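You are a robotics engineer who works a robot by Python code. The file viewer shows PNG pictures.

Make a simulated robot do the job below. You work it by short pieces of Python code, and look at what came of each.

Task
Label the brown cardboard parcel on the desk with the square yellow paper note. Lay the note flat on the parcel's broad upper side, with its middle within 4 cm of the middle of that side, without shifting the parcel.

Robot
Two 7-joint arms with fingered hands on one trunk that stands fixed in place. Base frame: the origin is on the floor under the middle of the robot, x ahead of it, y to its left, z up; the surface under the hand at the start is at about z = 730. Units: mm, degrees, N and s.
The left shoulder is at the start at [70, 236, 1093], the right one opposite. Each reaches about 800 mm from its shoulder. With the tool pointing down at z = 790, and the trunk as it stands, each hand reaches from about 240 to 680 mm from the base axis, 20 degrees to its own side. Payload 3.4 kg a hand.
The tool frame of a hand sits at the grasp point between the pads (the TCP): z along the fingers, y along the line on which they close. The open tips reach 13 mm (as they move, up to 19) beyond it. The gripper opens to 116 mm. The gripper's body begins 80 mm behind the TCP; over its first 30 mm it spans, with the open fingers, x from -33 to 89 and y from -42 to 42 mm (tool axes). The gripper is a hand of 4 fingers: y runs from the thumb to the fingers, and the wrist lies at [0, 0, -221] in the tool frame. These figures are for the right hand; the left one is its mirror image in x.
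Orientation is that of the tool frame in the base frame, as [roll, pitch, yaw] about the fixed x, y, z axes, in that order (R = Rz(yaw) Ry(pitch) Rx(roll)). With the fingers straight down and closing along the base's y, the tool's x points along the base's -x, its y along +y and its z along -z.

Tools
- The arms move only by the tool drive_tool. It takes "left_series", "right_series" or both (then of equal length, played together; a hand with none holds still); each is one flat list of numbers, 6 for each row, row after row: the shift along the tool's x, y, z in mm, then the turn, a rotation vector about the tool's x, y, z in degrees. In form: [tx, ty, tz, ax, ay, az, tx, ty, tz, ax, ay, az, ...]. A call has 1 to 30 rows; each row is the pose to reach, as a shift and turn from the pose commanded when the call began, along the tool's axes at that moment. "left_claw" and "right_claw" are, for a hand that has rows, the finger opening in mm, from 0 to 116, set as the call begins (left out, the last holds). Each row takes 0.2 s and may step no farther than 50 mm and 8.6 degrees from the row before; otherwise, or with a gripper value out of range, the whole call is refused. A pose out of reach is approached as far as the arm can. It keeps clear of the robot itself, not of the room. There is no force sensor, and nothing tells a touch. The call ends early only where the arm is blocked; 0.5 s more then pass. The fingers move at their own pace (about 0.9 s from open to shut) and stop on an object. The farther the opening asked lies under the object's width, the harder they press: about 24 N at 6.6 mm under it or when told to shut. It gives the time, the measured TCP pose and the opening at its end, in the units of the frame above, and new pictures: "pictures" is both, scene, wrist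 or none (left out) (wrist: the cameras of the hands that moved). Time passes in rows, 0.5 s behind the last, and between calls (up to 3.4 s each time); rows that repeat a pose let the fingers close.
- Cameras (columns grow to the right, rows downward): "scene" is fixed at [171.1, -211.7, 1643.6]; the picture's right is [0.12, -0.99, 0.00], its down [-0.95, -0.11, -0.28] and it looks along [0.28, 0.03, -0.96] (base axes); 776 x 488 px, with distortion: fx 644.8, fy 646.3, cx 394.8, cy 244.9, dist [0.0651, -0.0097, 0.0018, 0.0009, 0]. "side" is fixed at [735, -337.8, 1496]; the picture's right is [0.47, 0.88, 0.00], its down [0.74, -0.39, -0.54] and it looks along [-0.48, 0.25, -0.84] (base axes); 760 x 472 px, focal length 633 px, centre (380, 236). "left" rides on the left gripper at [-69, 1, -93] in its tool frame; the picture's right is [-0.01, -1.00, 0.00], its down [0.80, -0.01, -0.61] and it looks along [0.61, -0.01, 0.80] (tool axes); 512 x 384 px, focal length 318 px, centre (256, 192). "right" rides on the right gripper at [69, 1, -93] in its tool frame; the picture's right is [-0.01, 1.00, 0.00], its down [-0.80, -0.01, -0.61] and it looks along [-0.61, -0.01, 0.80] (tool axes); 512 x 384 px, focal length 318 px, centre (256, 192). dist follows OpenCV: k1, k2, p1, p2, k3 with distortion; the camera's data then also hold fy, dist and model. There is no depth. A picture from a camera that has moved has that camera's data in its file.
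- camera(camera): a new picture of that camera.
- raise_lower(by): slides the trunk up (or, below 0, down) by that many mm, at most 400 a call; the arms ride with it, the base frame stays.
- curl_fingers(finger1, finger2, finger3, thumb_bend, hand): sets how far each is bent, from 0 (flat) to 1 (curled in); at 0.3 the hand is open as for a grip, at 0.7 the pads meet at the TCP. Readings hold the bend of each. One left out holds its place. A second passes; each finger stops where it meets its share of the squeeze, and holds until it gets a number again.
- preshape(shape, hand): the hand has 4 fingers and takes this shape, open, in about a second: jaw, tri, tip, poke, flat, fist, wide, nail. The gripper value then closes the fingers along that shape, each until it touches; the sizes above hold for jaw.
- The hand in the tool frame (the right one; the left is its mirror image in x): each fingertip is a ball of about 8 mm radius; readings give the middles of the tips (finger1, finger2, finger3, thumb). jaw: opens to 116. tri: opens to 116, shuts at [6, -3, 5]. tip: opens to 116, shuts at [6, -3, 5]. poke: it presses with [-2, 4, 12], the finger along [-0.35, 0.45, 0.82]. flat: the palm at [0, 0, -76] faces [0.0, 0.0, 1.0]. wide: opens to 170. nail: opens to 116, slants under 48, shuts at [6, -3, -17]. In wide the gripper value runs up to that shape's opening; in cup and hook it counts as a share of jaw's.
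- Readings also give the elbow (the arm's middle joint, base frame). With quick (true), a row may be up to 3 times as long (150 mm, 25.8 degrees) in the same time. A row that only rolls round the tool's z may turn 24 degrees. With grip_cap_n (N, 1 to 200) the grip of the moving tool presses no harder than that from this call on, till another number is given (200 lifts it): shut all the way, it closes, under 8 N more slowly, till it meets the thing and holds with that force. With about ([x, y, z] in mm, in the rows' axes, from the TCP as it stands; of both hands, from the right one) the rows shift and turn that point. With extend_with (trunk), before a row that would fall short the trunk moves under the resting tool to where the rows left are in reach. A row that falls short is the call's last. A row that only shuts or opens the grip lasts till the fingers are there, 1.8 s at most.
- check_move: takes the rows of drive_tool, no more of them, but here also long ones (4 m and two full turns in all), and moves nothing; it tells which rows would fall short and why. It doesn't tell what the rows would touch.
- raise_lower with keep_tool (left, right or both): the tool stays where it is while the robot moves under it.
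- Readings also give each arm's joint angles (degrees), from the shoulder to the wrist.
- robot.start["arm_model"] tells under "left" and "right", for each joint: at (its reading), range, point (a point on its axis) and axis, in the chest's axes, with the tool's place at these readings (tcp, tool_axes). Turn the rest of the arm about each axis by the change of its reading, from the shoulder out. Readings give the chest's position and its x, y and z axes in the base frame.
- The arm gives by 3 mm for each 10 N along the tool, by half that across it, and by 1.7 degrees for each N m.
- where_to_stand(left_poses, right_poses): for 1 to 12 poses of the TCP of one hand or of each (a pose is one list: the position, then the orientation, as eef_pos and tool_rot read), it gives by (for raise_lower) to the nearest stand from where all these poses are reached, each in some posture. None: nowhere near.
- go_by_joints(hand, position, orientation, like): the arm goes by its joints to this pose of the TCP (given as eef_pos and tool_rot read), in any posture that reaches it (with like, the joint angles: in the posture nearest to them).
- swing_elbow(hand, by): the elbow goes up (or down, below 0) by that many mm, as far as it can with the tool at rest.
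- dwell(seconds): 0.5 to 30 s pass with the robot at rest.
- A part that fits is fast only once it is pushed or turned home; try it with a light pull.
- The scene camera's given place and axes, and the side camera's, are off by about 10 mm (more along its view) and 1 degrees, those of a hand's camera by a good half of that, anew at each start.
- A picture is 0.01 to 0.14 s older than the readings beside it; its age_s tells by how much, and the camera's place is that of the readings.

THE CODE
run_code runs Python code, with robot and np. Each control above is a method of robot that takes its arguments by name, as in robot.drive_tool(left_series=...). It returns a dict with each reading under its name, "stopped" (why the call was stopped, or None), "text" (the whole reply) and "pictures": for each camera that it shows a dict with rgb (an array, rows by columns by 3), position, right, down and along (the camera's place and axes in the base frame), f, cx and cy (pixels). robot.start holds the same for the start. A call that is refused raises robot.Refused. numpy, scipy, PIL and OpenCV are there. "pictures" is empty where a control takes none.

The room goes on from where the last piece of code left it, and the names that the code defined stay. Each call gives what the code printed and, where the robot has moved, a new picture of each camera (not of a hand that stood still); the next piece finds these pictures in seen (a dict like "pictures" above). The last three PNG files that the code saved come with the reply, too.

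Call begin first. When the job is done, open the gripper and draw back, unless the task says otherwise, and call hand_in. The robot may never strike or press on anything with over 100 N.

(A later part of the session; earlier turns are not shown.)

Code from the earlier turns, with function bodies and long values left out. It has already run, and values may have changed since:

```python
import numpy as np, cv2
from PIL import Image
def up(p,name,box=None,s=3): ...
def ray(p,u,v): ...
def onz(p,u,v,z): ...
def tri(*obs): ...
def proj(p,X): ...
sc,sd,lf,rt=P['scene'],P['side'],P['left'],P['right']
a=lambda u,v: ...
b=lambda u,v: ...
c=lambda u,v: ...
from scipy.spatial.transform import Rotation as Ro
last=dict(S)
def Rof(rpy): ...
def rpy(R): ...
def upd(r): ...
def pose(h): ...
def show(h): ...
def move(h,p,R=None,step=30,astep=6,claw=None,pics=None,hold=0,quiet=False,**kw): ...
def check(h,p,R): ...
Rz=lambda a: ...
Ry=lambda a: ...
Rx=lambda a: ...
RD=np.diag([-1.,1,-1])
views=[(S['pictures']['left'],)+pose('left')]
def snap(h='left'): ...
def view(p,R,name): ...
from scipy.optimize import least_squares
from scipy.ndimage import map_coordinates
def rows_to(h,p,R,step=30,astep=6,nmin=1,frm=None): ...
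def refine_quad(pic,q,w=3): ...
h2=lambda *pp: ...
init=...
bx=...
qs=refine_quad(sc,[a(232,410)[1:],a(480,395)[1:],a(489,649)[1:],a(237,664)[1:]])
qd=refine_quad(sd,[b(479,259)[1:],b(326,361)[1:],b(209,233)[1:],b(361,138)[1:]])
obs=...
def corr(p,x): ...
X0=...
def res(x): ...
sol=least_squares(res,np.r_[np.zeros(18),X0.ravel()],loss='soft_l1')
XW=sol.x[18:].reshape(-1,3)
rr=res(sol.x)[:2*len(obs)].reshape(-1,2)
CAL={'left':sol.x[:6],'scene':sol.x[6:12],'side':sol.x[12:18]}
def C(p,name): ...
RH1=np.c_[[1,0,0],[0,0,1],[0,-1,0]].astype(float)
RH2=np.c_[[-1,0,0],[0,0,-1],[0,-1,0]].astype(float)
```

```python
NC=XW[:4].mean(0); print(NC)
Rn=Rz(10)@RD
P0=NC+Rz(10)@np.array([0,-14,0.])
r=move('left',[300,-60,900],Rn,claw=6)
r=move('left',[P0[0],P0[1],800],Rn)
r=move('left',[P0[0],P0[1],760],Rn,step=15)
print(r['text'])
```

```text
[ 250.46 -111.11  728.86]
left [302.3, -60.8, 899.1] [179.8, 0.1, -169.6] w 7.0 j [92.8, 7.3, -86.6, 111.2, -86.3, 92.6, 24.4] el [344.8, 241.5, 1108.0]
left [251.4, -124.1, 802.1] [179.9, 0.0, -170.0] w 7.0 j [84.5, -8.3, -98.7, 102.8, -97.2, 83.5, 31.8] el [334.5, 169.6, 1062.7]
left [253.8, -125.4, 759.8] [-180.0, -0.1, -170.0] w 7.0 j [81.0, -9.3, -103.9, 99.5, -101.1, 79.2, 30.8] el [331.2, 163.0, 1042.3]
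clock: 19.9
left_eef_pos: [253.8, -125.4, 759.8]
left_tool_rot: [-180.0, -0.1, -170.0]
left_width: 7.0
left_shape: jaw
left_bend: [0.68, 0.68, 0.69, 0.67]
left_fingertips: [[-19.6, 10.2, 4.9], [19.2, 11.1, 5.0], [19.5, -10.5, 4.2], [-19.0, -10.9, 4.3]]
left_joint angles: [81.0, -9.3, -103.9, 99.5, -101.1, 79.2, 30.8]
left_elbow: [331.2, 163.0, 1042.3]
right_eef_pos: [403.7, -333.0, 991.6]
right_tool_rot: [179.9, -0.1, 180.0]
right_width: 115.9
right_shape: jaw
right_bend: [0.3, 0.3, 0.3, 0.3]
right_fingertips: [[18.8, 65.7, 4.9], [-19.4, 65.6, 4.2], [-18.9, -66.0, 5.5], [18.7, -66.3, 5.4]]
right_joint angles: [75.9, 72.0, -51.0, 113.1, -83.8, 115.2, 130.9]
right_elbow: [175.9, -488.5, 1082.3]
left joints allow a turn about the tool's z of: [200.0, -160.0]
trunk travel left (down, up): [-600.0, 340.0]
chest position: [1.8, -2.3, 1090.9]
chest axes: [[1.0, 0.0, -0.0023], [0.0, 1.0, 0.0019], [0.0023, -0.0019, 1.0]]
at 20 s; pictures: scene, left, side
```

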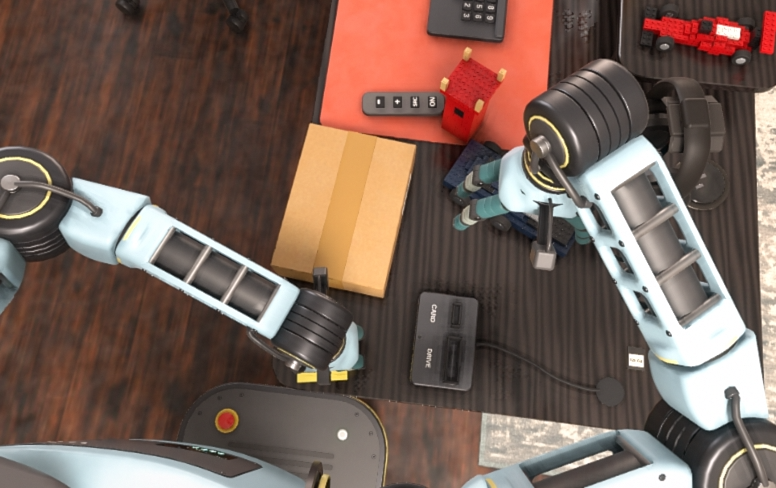

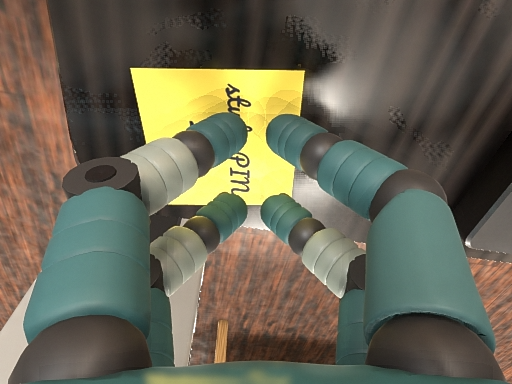

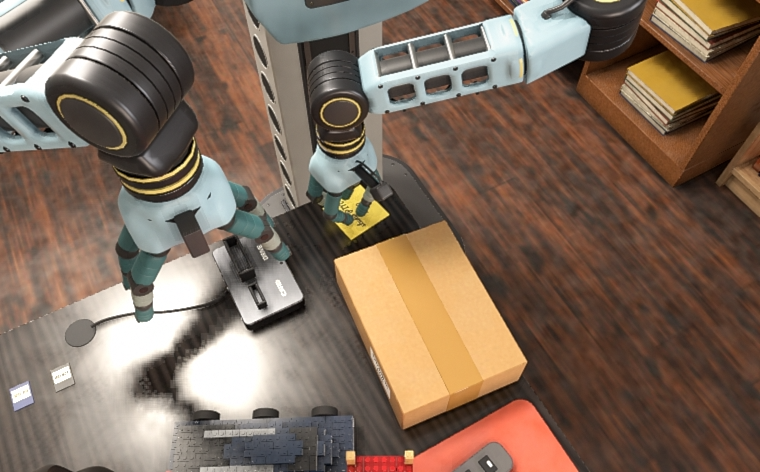

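```python
def tips(h):
    p,R=pose(h); return np.array([p+R@np.array(t) for t in last[h+'_fingertips']])
def overlay(pic,name,pts,fn,s=2,box=None,rad=None):
    p=C(pic,name); im=np.array(Image.fromarray(pic['rgb'].astype(np.uint8)).resize((pic['rgb'].shape[1]*s,pic['rgb'].shape[0]*s),Image.LANCZOS))
    for i,X in enumerate(pts):
        uv=(proj(p,X)+.5)*s; cv2.circle(im,tuple(int(v) for v in uv),3,(255,0,0),-1)
        if rad and i<4: cv2.circle(im,tuple(int(v) for v in uv),int(rad*p['f']*s/((X-p['position'])@p['along'])),(255,0,255),1)
    I=Image.fromarray(im)
    if box: I=I.crop([v*s for v in box])
    I.save(fn)
overlay(seen['left'],'left',list(tips('left'))+list(XW[:4]),'a.png',rad=8)
def rel(h,d,rv=(0,0,0),n=1,hold=0,**kw):
    p,R=pose(h); dt=R.T@np.array(d,float); rt_=R.T@np.array(rv,float)
    rows=[np.r_[dt,rt_]*(i+1)/n for i in range(n)]; rows+=[rows[-1]]*hold
    r=upd(robot.drive_tool(**{h+'_series':[float(x) for r in rows for x in r]},**kw))
    if r['stopped']: print('STOPPED',r['stopped'])
    return r
move('left',[P0[0],P0[1],747],Rn,step=5,hold=1)
for i in range(4):
    rel('left',[0,0,-1],hold=1); print(i,last['left_eef_pos'],last['left_tool_rot'],last['left_fingertips'],last['left_width'])
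```

```text
left [252.3, -126.1, 746.6] [-180.0, 0.0, -170.0] w 7.0 j [79.8, -9.6, -105.5, 98.7, -102.4, 77.9, 30.9] el [327.6, 161.2, 1036.2]
0 [252.7, -126.2, 745.8] [-180.0, -0.1, -170.0] [[-19.6, 10.2, 4.9], [19.2, 11.1, 5.0], [19.5, -10.5, 4.2], [-19.0, -10.9, 4.3]] 7.0
1 [252.5, -125.6, 745.7] [-179.9, -0.1, -170.2] [[-19.6, 10.2, 4.9], [19.2, 11.1, 5.0], [19.5, -10.5, 4.2], [-19.0, -10.9, 4.3]] 7.0
2 [252.4, -125.5, 745.6] [-180.0, 0.0, -170.2] [[-19.6, 10.2, 4.9], [19.2, 11.1, 5.0], [19.5, -10.5, 4.2], [-19.0, -10.9, 4.3]] 7.0
3 [252.3, -125.2, 745.4] [-180.0, 0.0, -170.2] [[-18.8, 11.8, 4.2], [19.2, 10.9, 4.1], [19.5, -10.5, 4.2], [-19.0, -10.9, 4.3]] 7.1
at 23 s; pictures: scene, left, side, a.png
```

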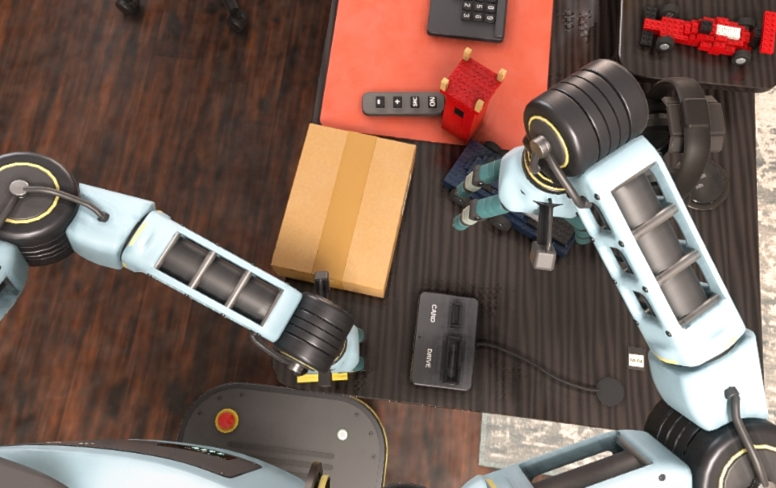

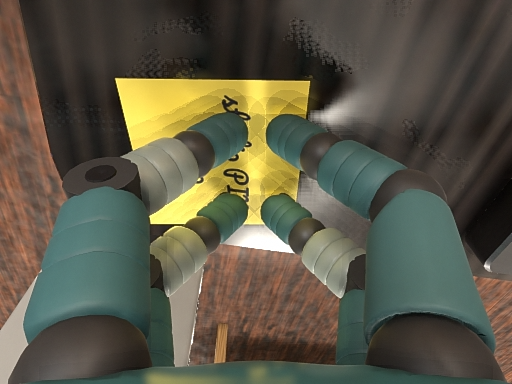

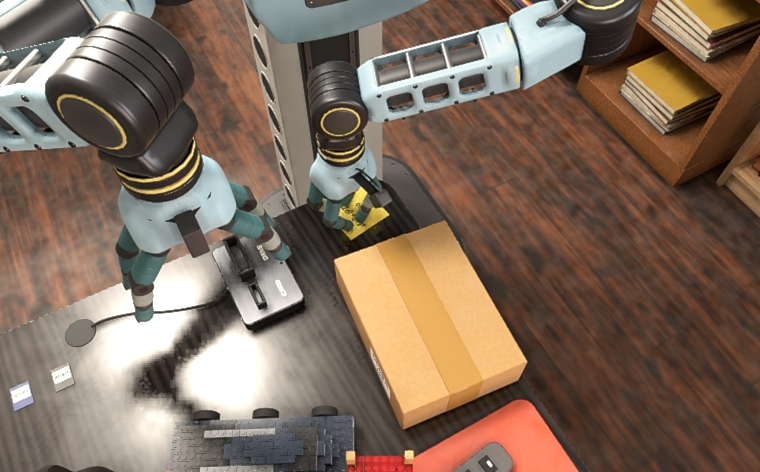

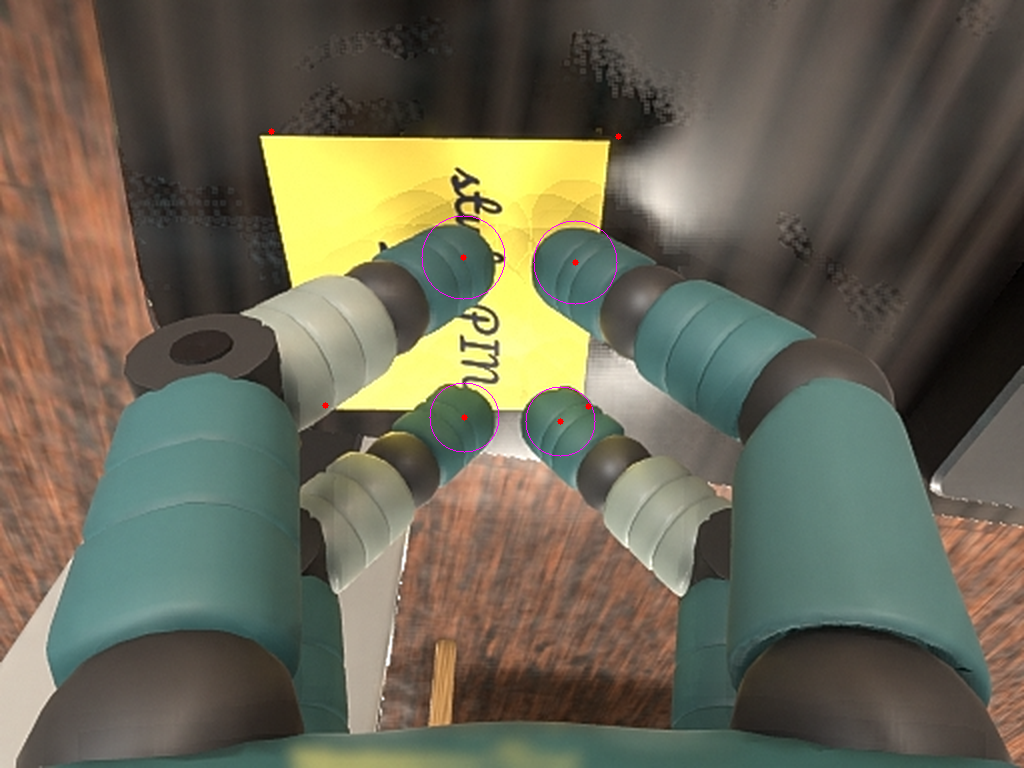

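```python
before=seen['left']
r=rel('left',[3,12,0],n=4,hold=1,pics=None) if False else rel('left',[3,12,0],n=4,hold=1)
show('left'); print(last['left_fingertips'])
pic=snap('left')
q0=refine_quad(before,[(115,78),(310,80),(297,225),(150,225)]) 
Image.fromarray(np.hstack([before['rgb'],pic['rgb']]).astype(np.uint8)).resize((1536,576)).save('a.png')
```

```text
left [255.2, -115.0, 745.1] [-179.7, -0.1, -170.0] w 5.0 j [80.1, -7.2, -106.1, 100.9, -103.0, 77.2, 30.9] el [332.9, 174.2, 1037.8]
[[-19.5, 10.8, 5.2], [19.5, 10.6, 5.1], [19.1, -11.2, 4.4], [-20.0, -11.0, 5.6]]
at 24 s; pictures: scene, left, side, a.png
```

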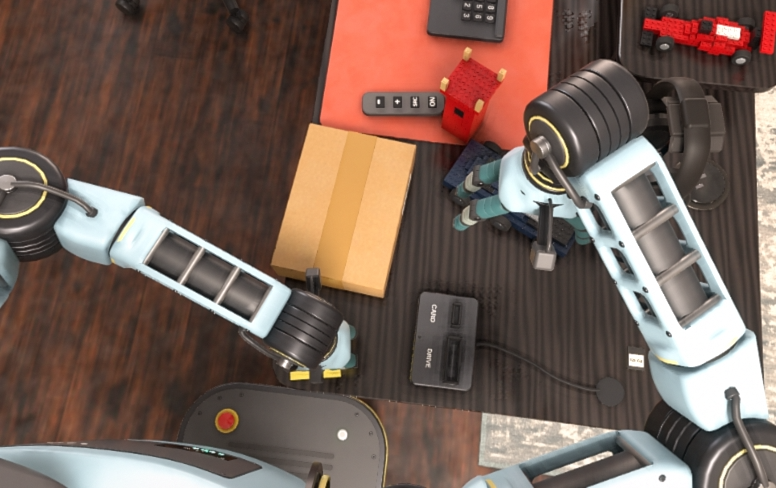

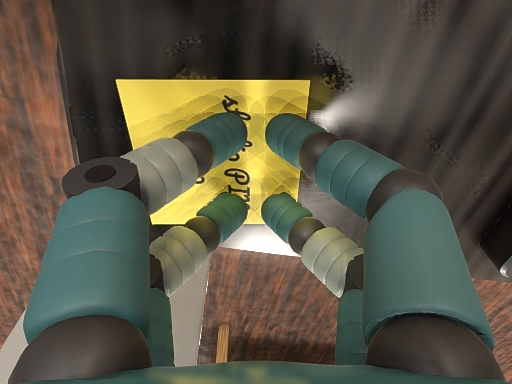

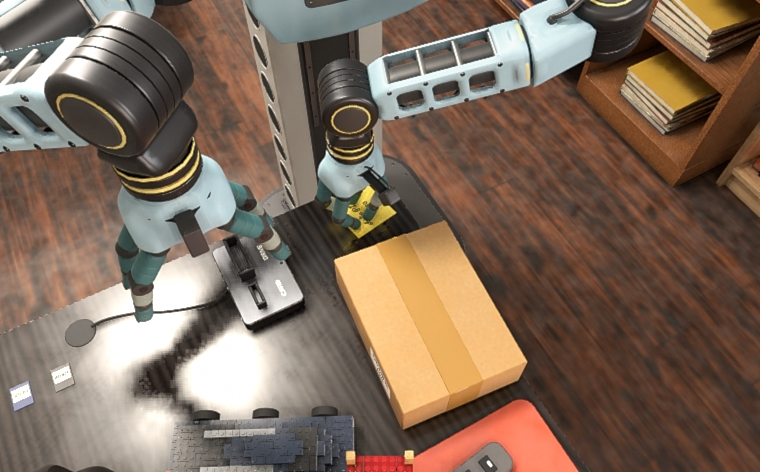

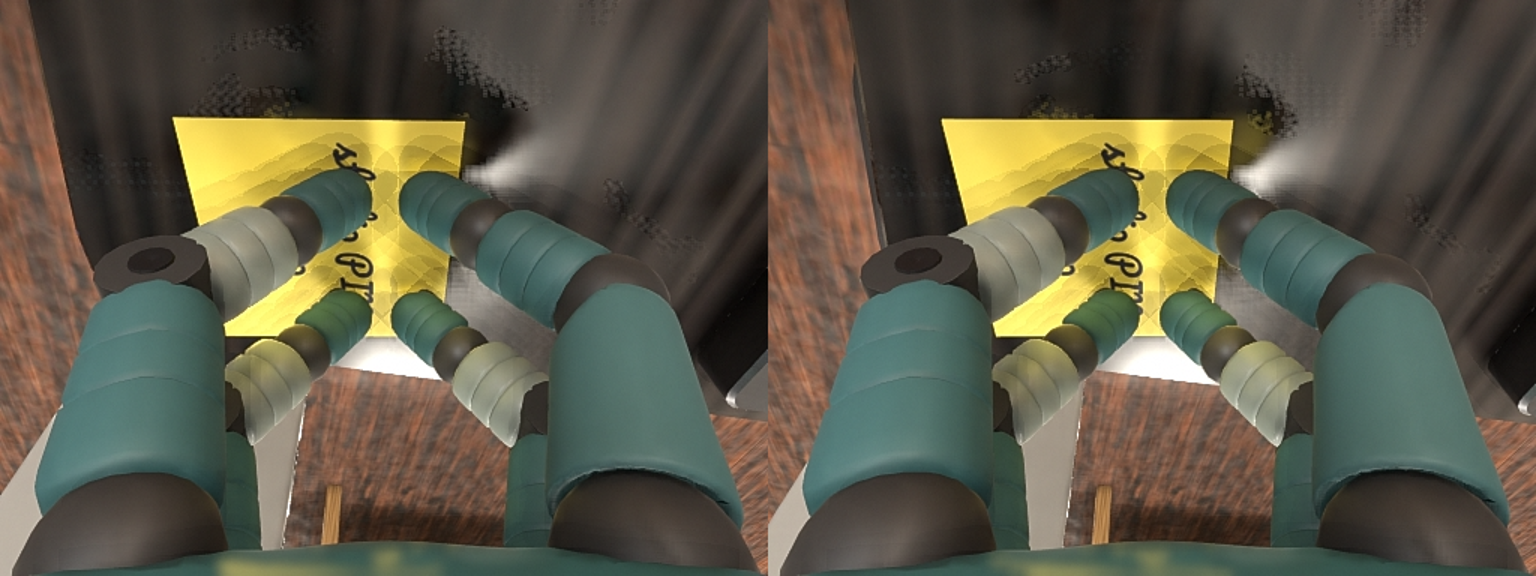

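```python
p,R=pose('left')
rel('left',[275-p[0],-76-p[1],0],rv=[0,0,-10],n=12,hold=1); show('left')
pic=snap('left'); up(pic,'a.png',None,2)
```

```text
left [273.9, -73.7, 743.6] [-179.6, -0.3, -179.8] w 6.2 j [82.4, 1.2, -107.3, 107.1, -102.7, 75.3, 18.8] el [340.9, 214.7, 1046.5]
at 28 s; pictures: scene, left, side, a.png
```

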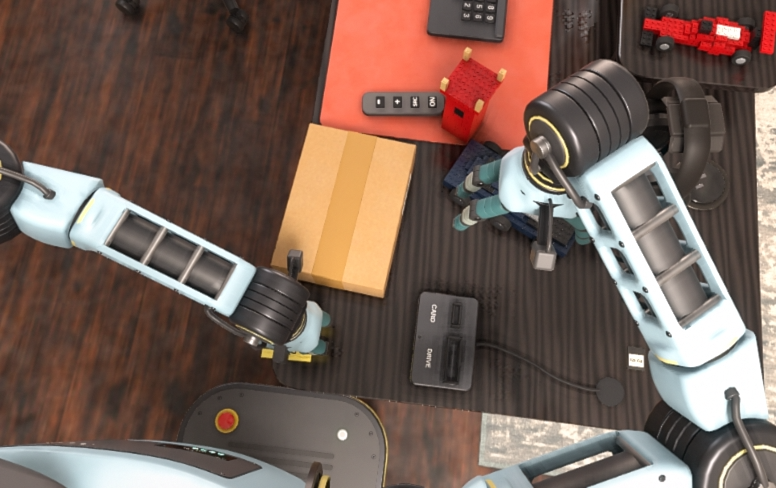

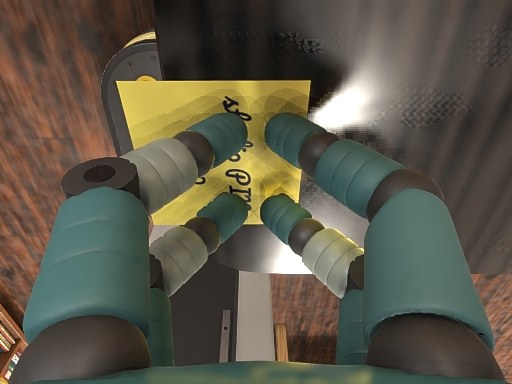

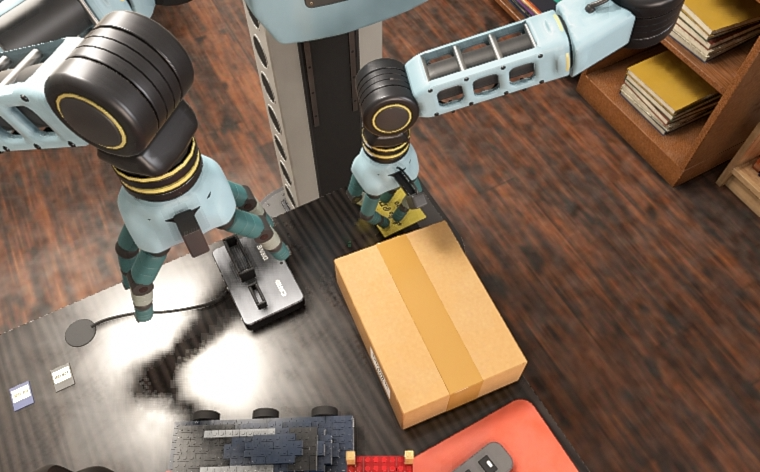

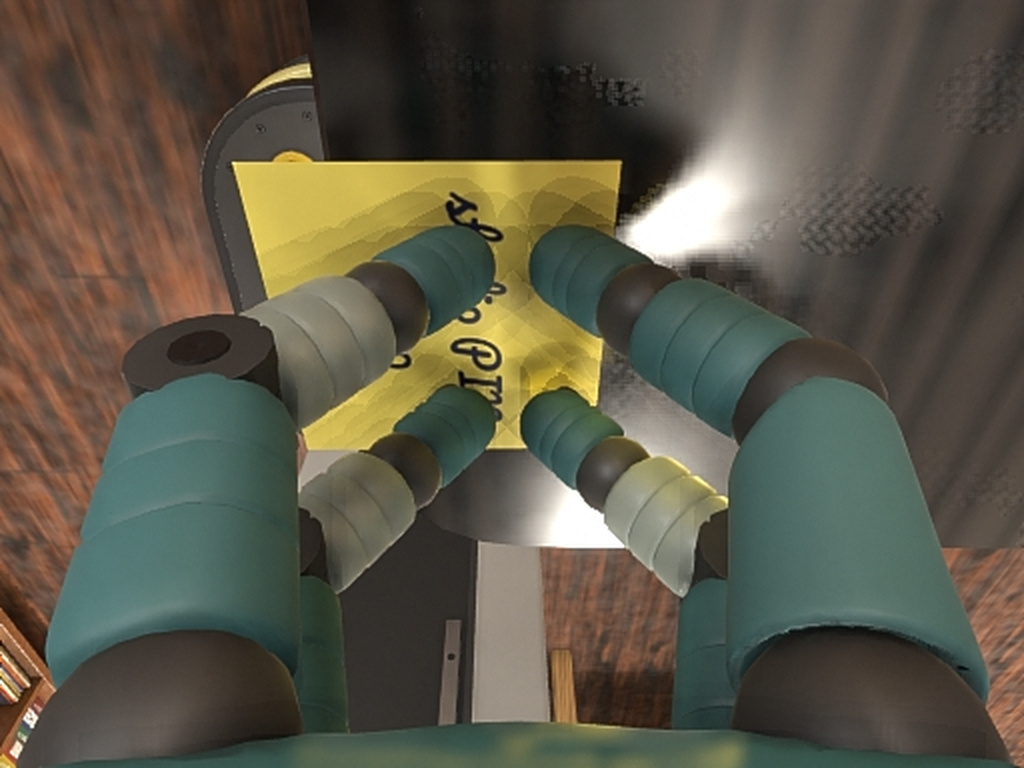

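```python
rel('left',[0,10,0],n=5,hold=1); show('left')
pic=snap('left'); up(pic,'a.png',None,2)
```

```text
left [274.6, -65.3, 743.8] [-179.6, -0.2, -179.9] w 4.6 j [82.8, 3.1, -107.7, 109.2, -103.2, 75.1, 19.0] el [343.7, 224.2, 1049.6]
at 29 s; pictures: scene, left, side, a.png
```

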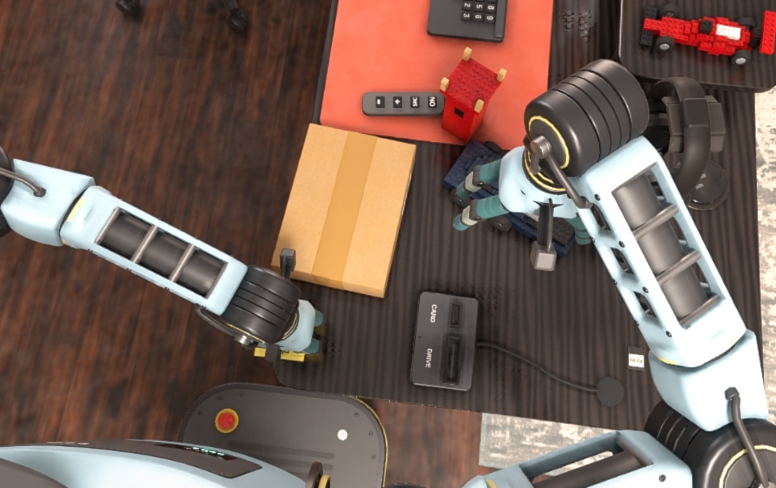

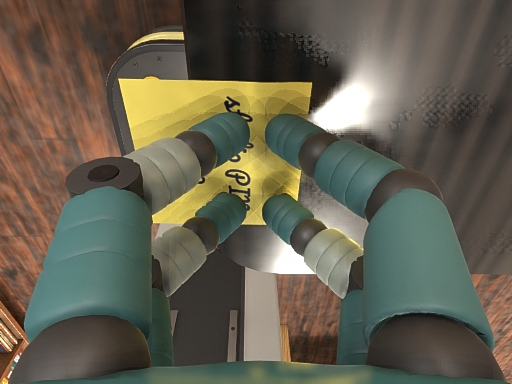

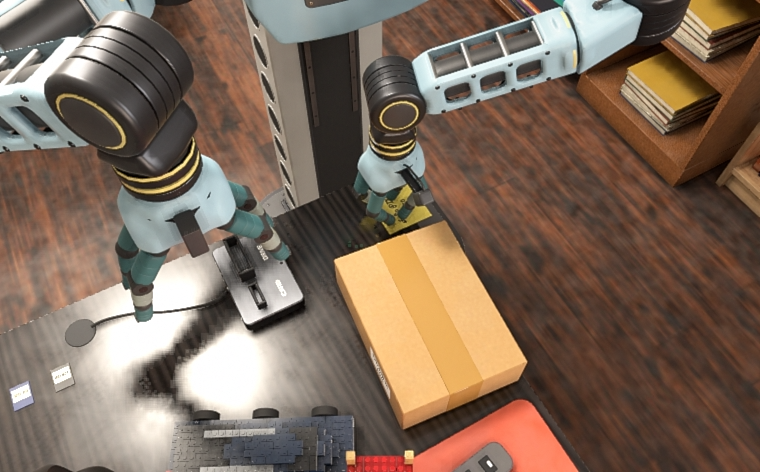

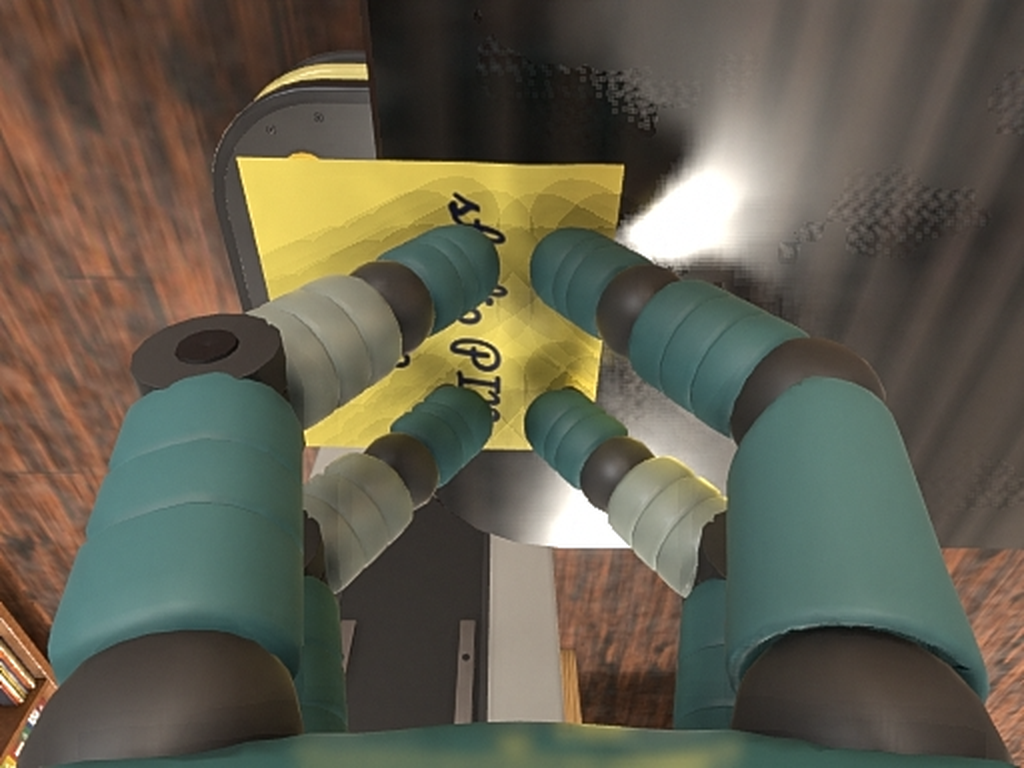

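```python
rel('left',[0,0,8],n=6); show('left')
rel('left',[0,0,30],n=4); show('left')
rel('left',[0,0,60],n=3); show('left')
pic=snap('left'); up(pic,'a.png',None,2)
```

```text
left [274.6, -63.2, 748.8] [-179.6, -0.2, -179.9] w 6.3 j [83.3, 3.4, -107.2, 109.6, -102.6, 75.5, 18.9] el [340.9, 227.5, 1052.1]
left [275.2, -65.0, 778.1] [-179.6, -0.2, -179.9] w 6.3 j [85.9, 4.2, -103.5, 111.8, -99.1, 78.4, 19.1] el [344.5, 228.3, 1061.5]
left [273.2, -64.7, 842.0] [-179.6, -0.2, -179.9] w 6.3 j [91.0, 5.3, -95.8, 114.7, -91.6, 84.0, 19.6] el [348.6, 232.7, 1092.5]
at 33 s; pictures: scene, left, side, a.png
```

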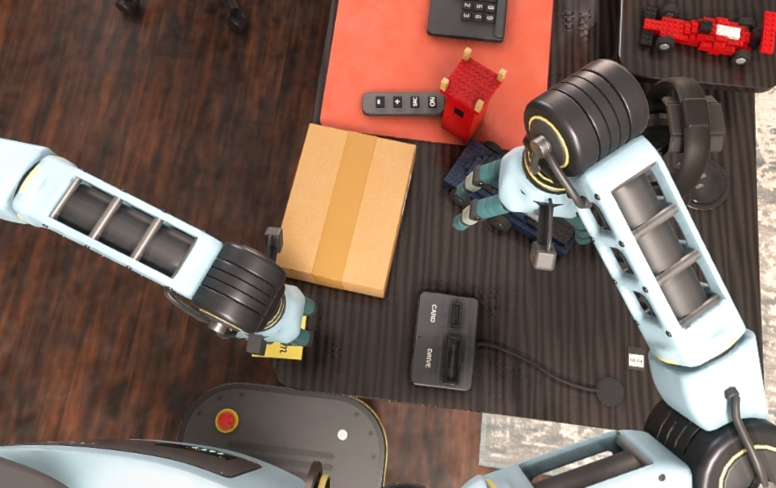

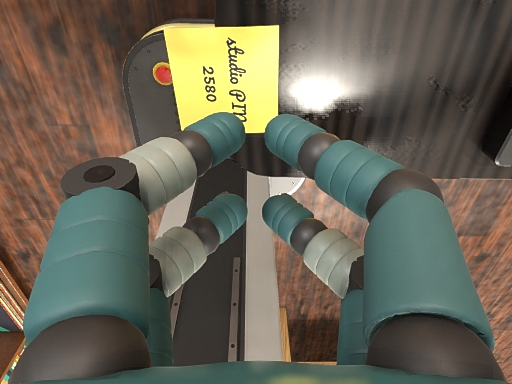

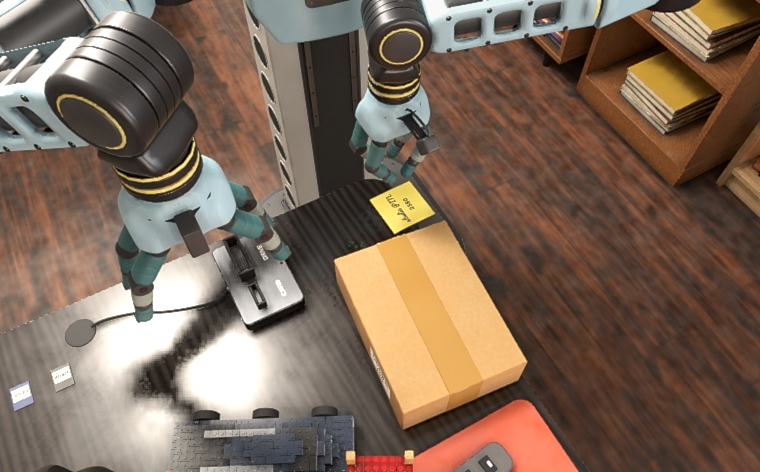

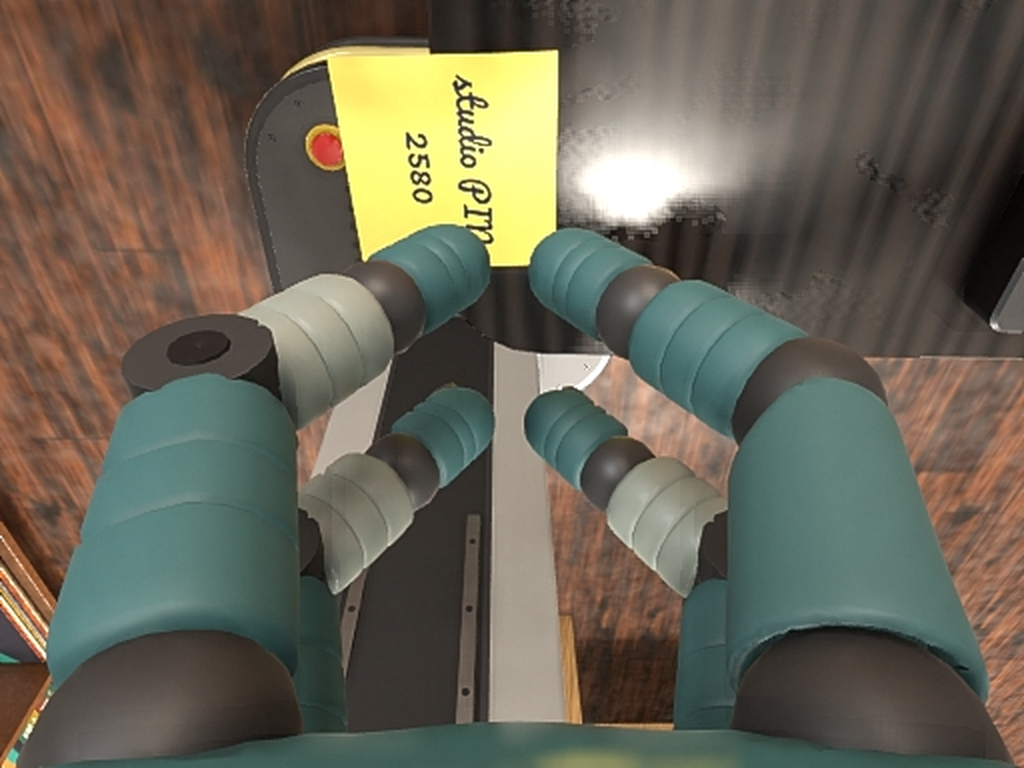

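```python
pc=C(pic,'left'); p,R=pose('left')
print([onz(pc,*uv,730).round(1) for uv in h2((327,56),(558,50),(556,266),(365,264),(431,50))])
def onplane(pc,uv,P,n):
    o,d=ray(pc,*uv); return o+d*((P-o)@n)/(d@n)
for nm,uv in dict(tip=(572,268),dip=(638,303),pip=(810,390),pip_out=(885,385),prox=(860,690),prox_out=(985,690),mid_out=(800,330),tdip=(390,300),tpip=(205,385),tpip_out=(122,375),tprox_out=(50,650)).items():
    X=onplane(pc,h2(uv)[0],p+R@np.array([-19,0,0]),R[:,0]); print(nm,(R.T@(X-p)).round(1))
print(Rx(-90)@RD)
print(check('left',[275,80,840],Rx(-90)@RD))
```

```text
[array([309.2,  -8.4, 730. ]), array([312.3, -79. , 730. ]), array([240.1, -83. , 730. ]), array([239.9, -12. , 730. ]), array([311.5, -40.2, 730. ])]
tip [-19.  -10.2   3.5]
dip [-19.  -20.4  -9.7]
pip [-19.  -40.5 -34.2]
pip_out [-19.  -51.9 -32.8]
prox [-19.  -28.  -77.3]
prox_out [-19.  -38.8 -77.3]
mid_out [-19.  -45.2 -17.9]
tdip [-19.   21.9  -9.8]
tpip [-19.   43.7 -34.6]
tpip_out [-19.   56.  -32.4]
tprox_out [-19.   42.3 -73.8]
[[-1.  0.  0.]
 [ 0.  0. -1.]
 [ 0. -1. -0.]]
every row is in reach
left fingertips at the last pose, as now bent (base frame): [[296.0, 75.0, 826.0], [258.0, 76.0, 827.0], [258.0, 76.0, 849.0], [295.0, 75.0, 849.0]]
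at 33 s; pictures: scene, side
```

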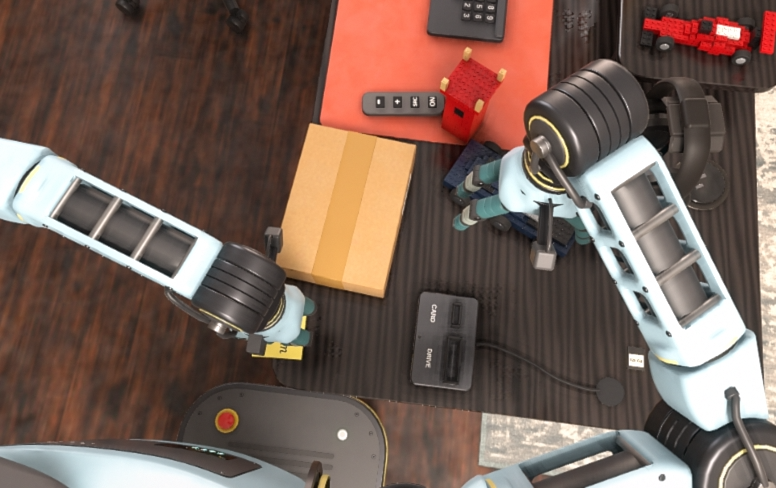

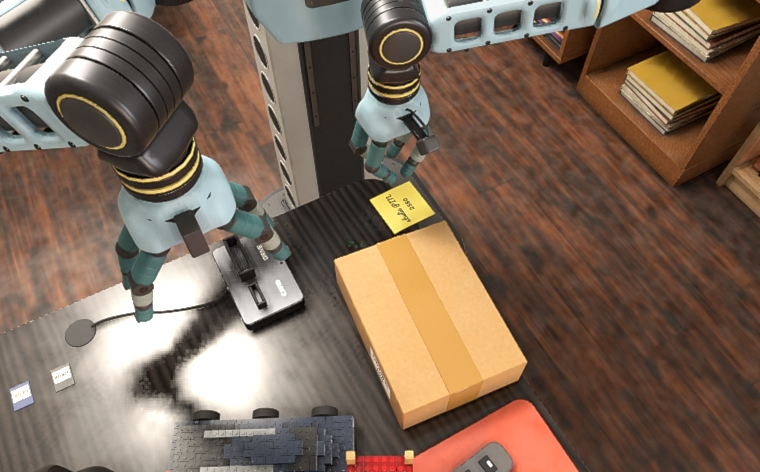

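```python
RH=Rx(-90)@RD
r=move('left',[275,70,840],RH,astep=5,claw=24)
r=move('left',[275,50,731],RH,step=20)
r=move('left',[275,50,731],RH)
print(r['text'])
pic=snap('left'); up(pic,'a.png',None,2)
```

```text
left [277.8, 69.8, 838.3] [-90.2, 0.1, -179.8] w 23.9 j [27.0, 74.6, -77.3, 121.8, -5.0, 43.1, -137.4] el [122.1, 492.1, 1008.3]
left [275.6, 51.8, 732.1] [-90.2, 0.1, 179.5] w 23.9 j [22.4, 57.6, -81.0, 99.3, -7.0, 48.9, -145.6] el [137.7, 450.7, 939.3]
left [273.7, 48.6, 730.1] [-89.7, 0.1, -179.9] w 23.9 j [21.6, 57.2, -80.6, 99.2, -6.4, 48.8, -146.4] el [139.5, 450.6, 935.8]
clock: 41.0
left_eef_pos: [273.7, 48.6, 730.1]
left_tool_rot: [-89.7, 0.1, -179.9]
left_width: 23.9
left_shape: jaw
left_bend: [0.62, 0.62, 0.62, 0.62]
left_fingertips: [[-18.6, 20.1, 4.7], [19.2, 19.7, 5.0], [18.8, -20.0, 4.7], [-17.9, -19.8, 4.5]]
left_joint angles: [21.6, 57.2, -80.6, 99.2, -6.4, 48.8, -146.4]
left_elbow: [139.5, 450.6, 935.8]
right_eef_pos: [404.5, -333.3, 992.6]
right_tool_rot: [-180.0, -0.1, 180.0]
right_width: 115.9
right_shape: jaw
right_bend: [0.3, 0.3, 0.3, 0.3]
right_fingertips: [[18.8, 65.7, 4.9], [-19.4, 65.6, 4.2], [-18.9, -66.0, 5.5], [18.7, -66.3, 5.4]]
right_joint angles: [75.5, 72.3, -51.2, 113.1, -84.0, 114.7, 130.6]
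right_elbow: [178.0, -489.5, 1085.9]
left joints allow a turn about the tool's z of: [60.0, -350.0]
trunk travel left (down, up): [-600.0, 340.0]
chest position: [0.6, -0.9, 1094.4]
chest axes: [[1.0, 0.0, -0.0018], [0.0, 1.0, 0.0004], [0.0018, -0.0004, 1.0]]
at 41 s; pictures: scene, left, side, a.png
```

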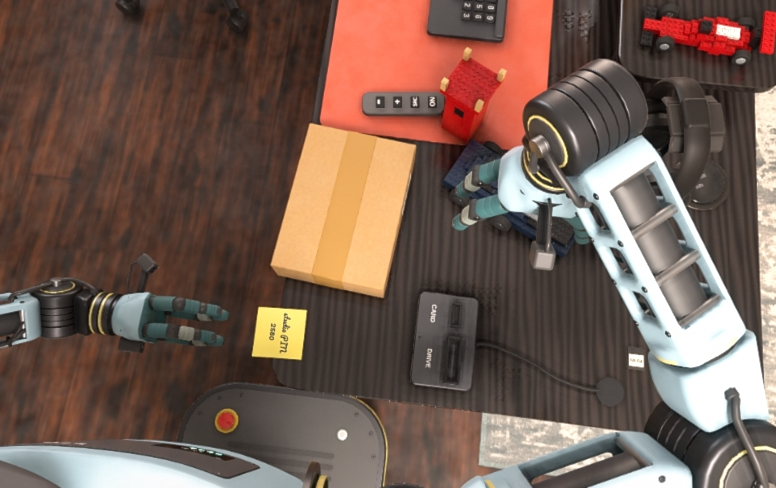

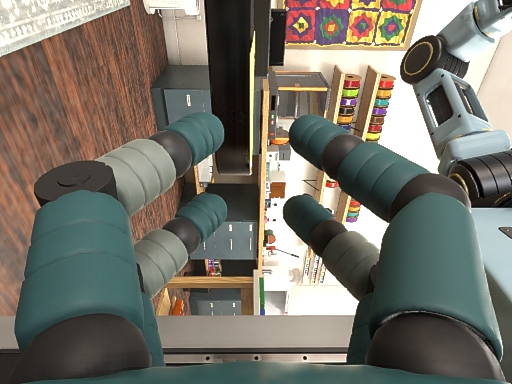

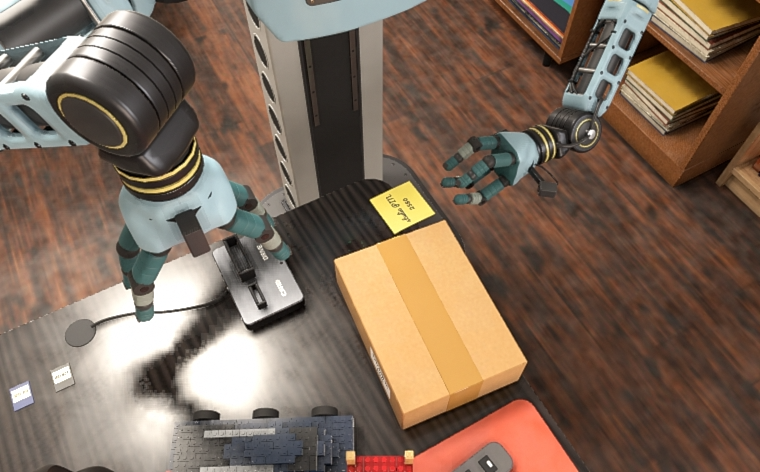

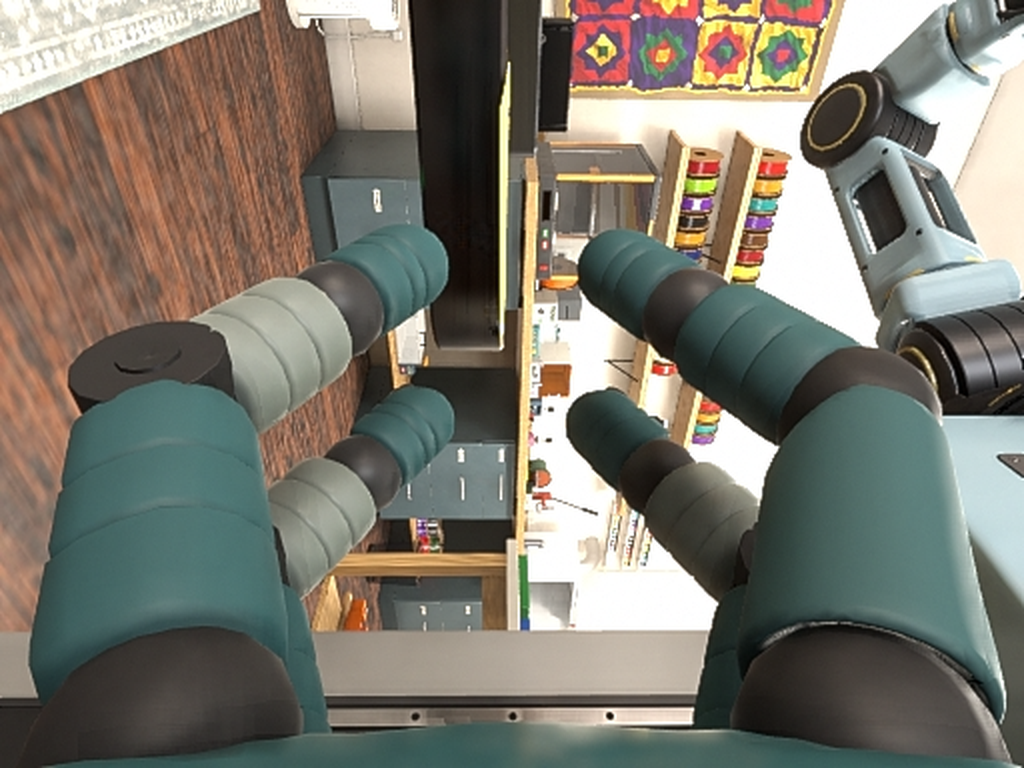

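```python
qs=refine_quad(seen['scene'],[(258,307),(307,310),(302,360),(252,356)])
NQ=np.array([onz(C(seen['scene'],'scene'),*uv,729) for uv in qs]); print(NQ,NQ.mean(0))
r=move('left',[275.5,10,729],RH,step=8)
r=move('left',[275.5,-10,729],RH,step=5)
pic=snap('left'); up(pic,'a.png',(130,40,390,300),4)
```

```text
[[309.02  -9.12 729.  ]
 [312.59 -80.   729.  ]
 [241.46 -83.33 729.  ]
 [237.9  -12.82 729.  ]] [275.25 -46.32 729.  ]
left [276.0, 11.0, 729.7] [-90.1, -0.1, -180.0] w 23.9 j [23.8, 52.0, -83.1, 99.4, -6.2, 42.9, -146.2] el [147.1, 433.6, 920.3]
left [273.9, -10.5, 726.9] [-90.1, -0.1, -180.0] w 23.9 j [23.7, 49.0, -83.2, 99.1, -7.0, 40.2, -145.8] el [154.3, 424.5, 911.3]
at 44 s; pictures: scene, left, side, a.png
```

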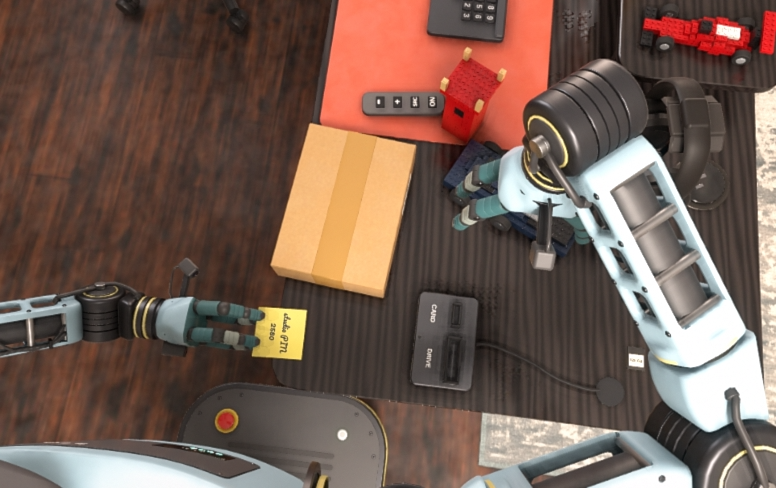

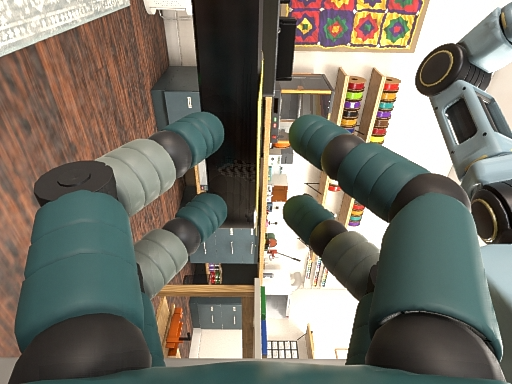

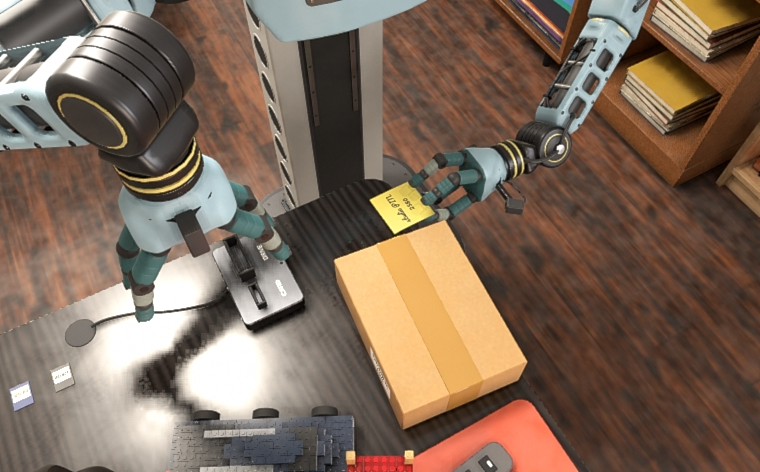

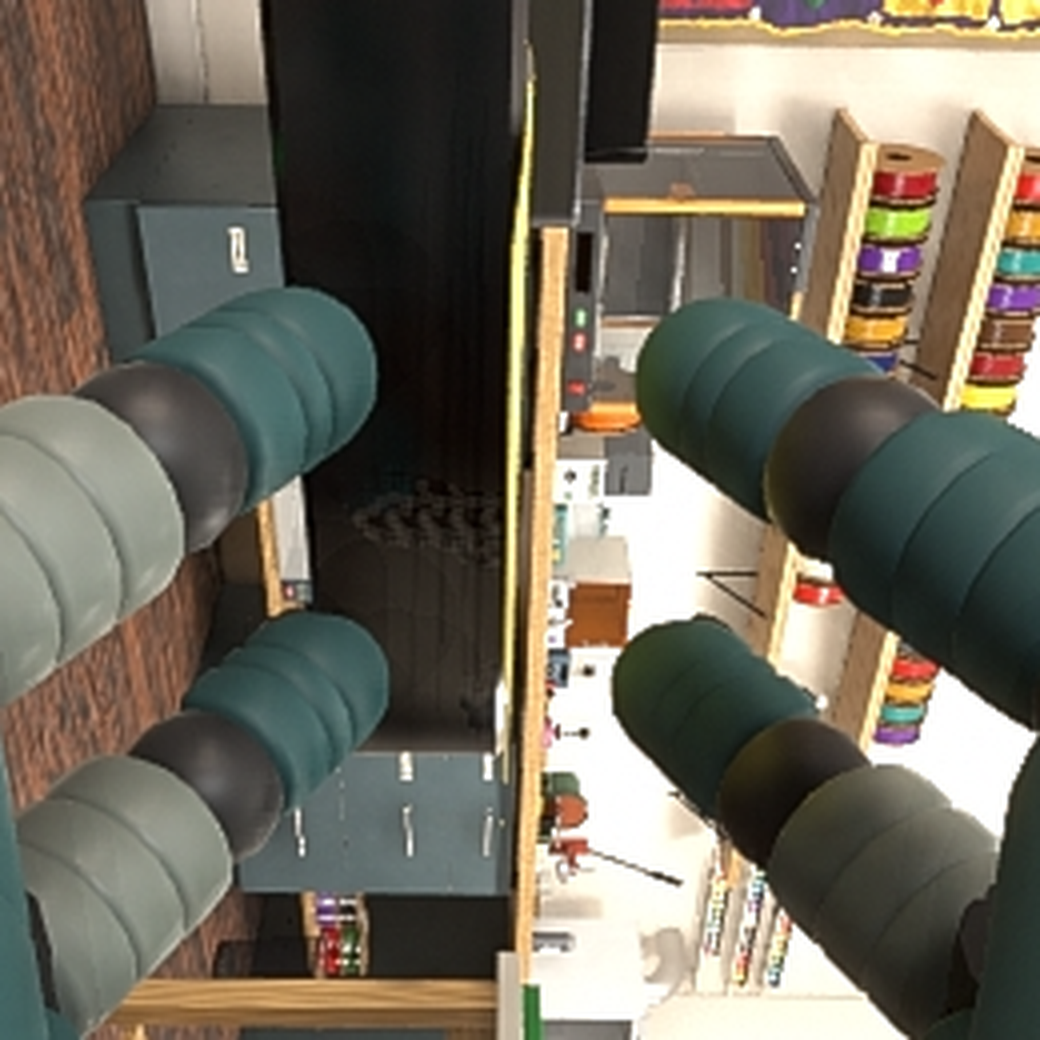

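```python
r=move('left',[275,-21.5,728],RH,step=3)
r=rel('left',[0,0,0],n=3,left_claw=10); show('left')
pic=snap('left'); up(pic,'a.png',(130,40,390,300),4)
print(tips('left'))
```

```text
left [276.7, -21.6, 728.4] [-90.1, -0.1, -180.0] w 23.9 j [24.0, 47.4, -83.2, 98.8, -7.4, 38.9, -145.3] el [158.2, 418.8, 907.4]
left [276.7, -21.8, 728.3] [-90.1, -0.1, -180.0] w 10.1 j [24.0, 47.3, -83.2, 98.8, -7.4, 38.9, -145.3] el [158.2, 418.8, 907.4]
[[295.88 -26.98 714.86]
 [257.58 -25.18 715.43]
 [257.52 -26.02 740.43]
 [294.42 -27.12 740.96]]
at 47 s; pictures: scene, left, side, a.png
```

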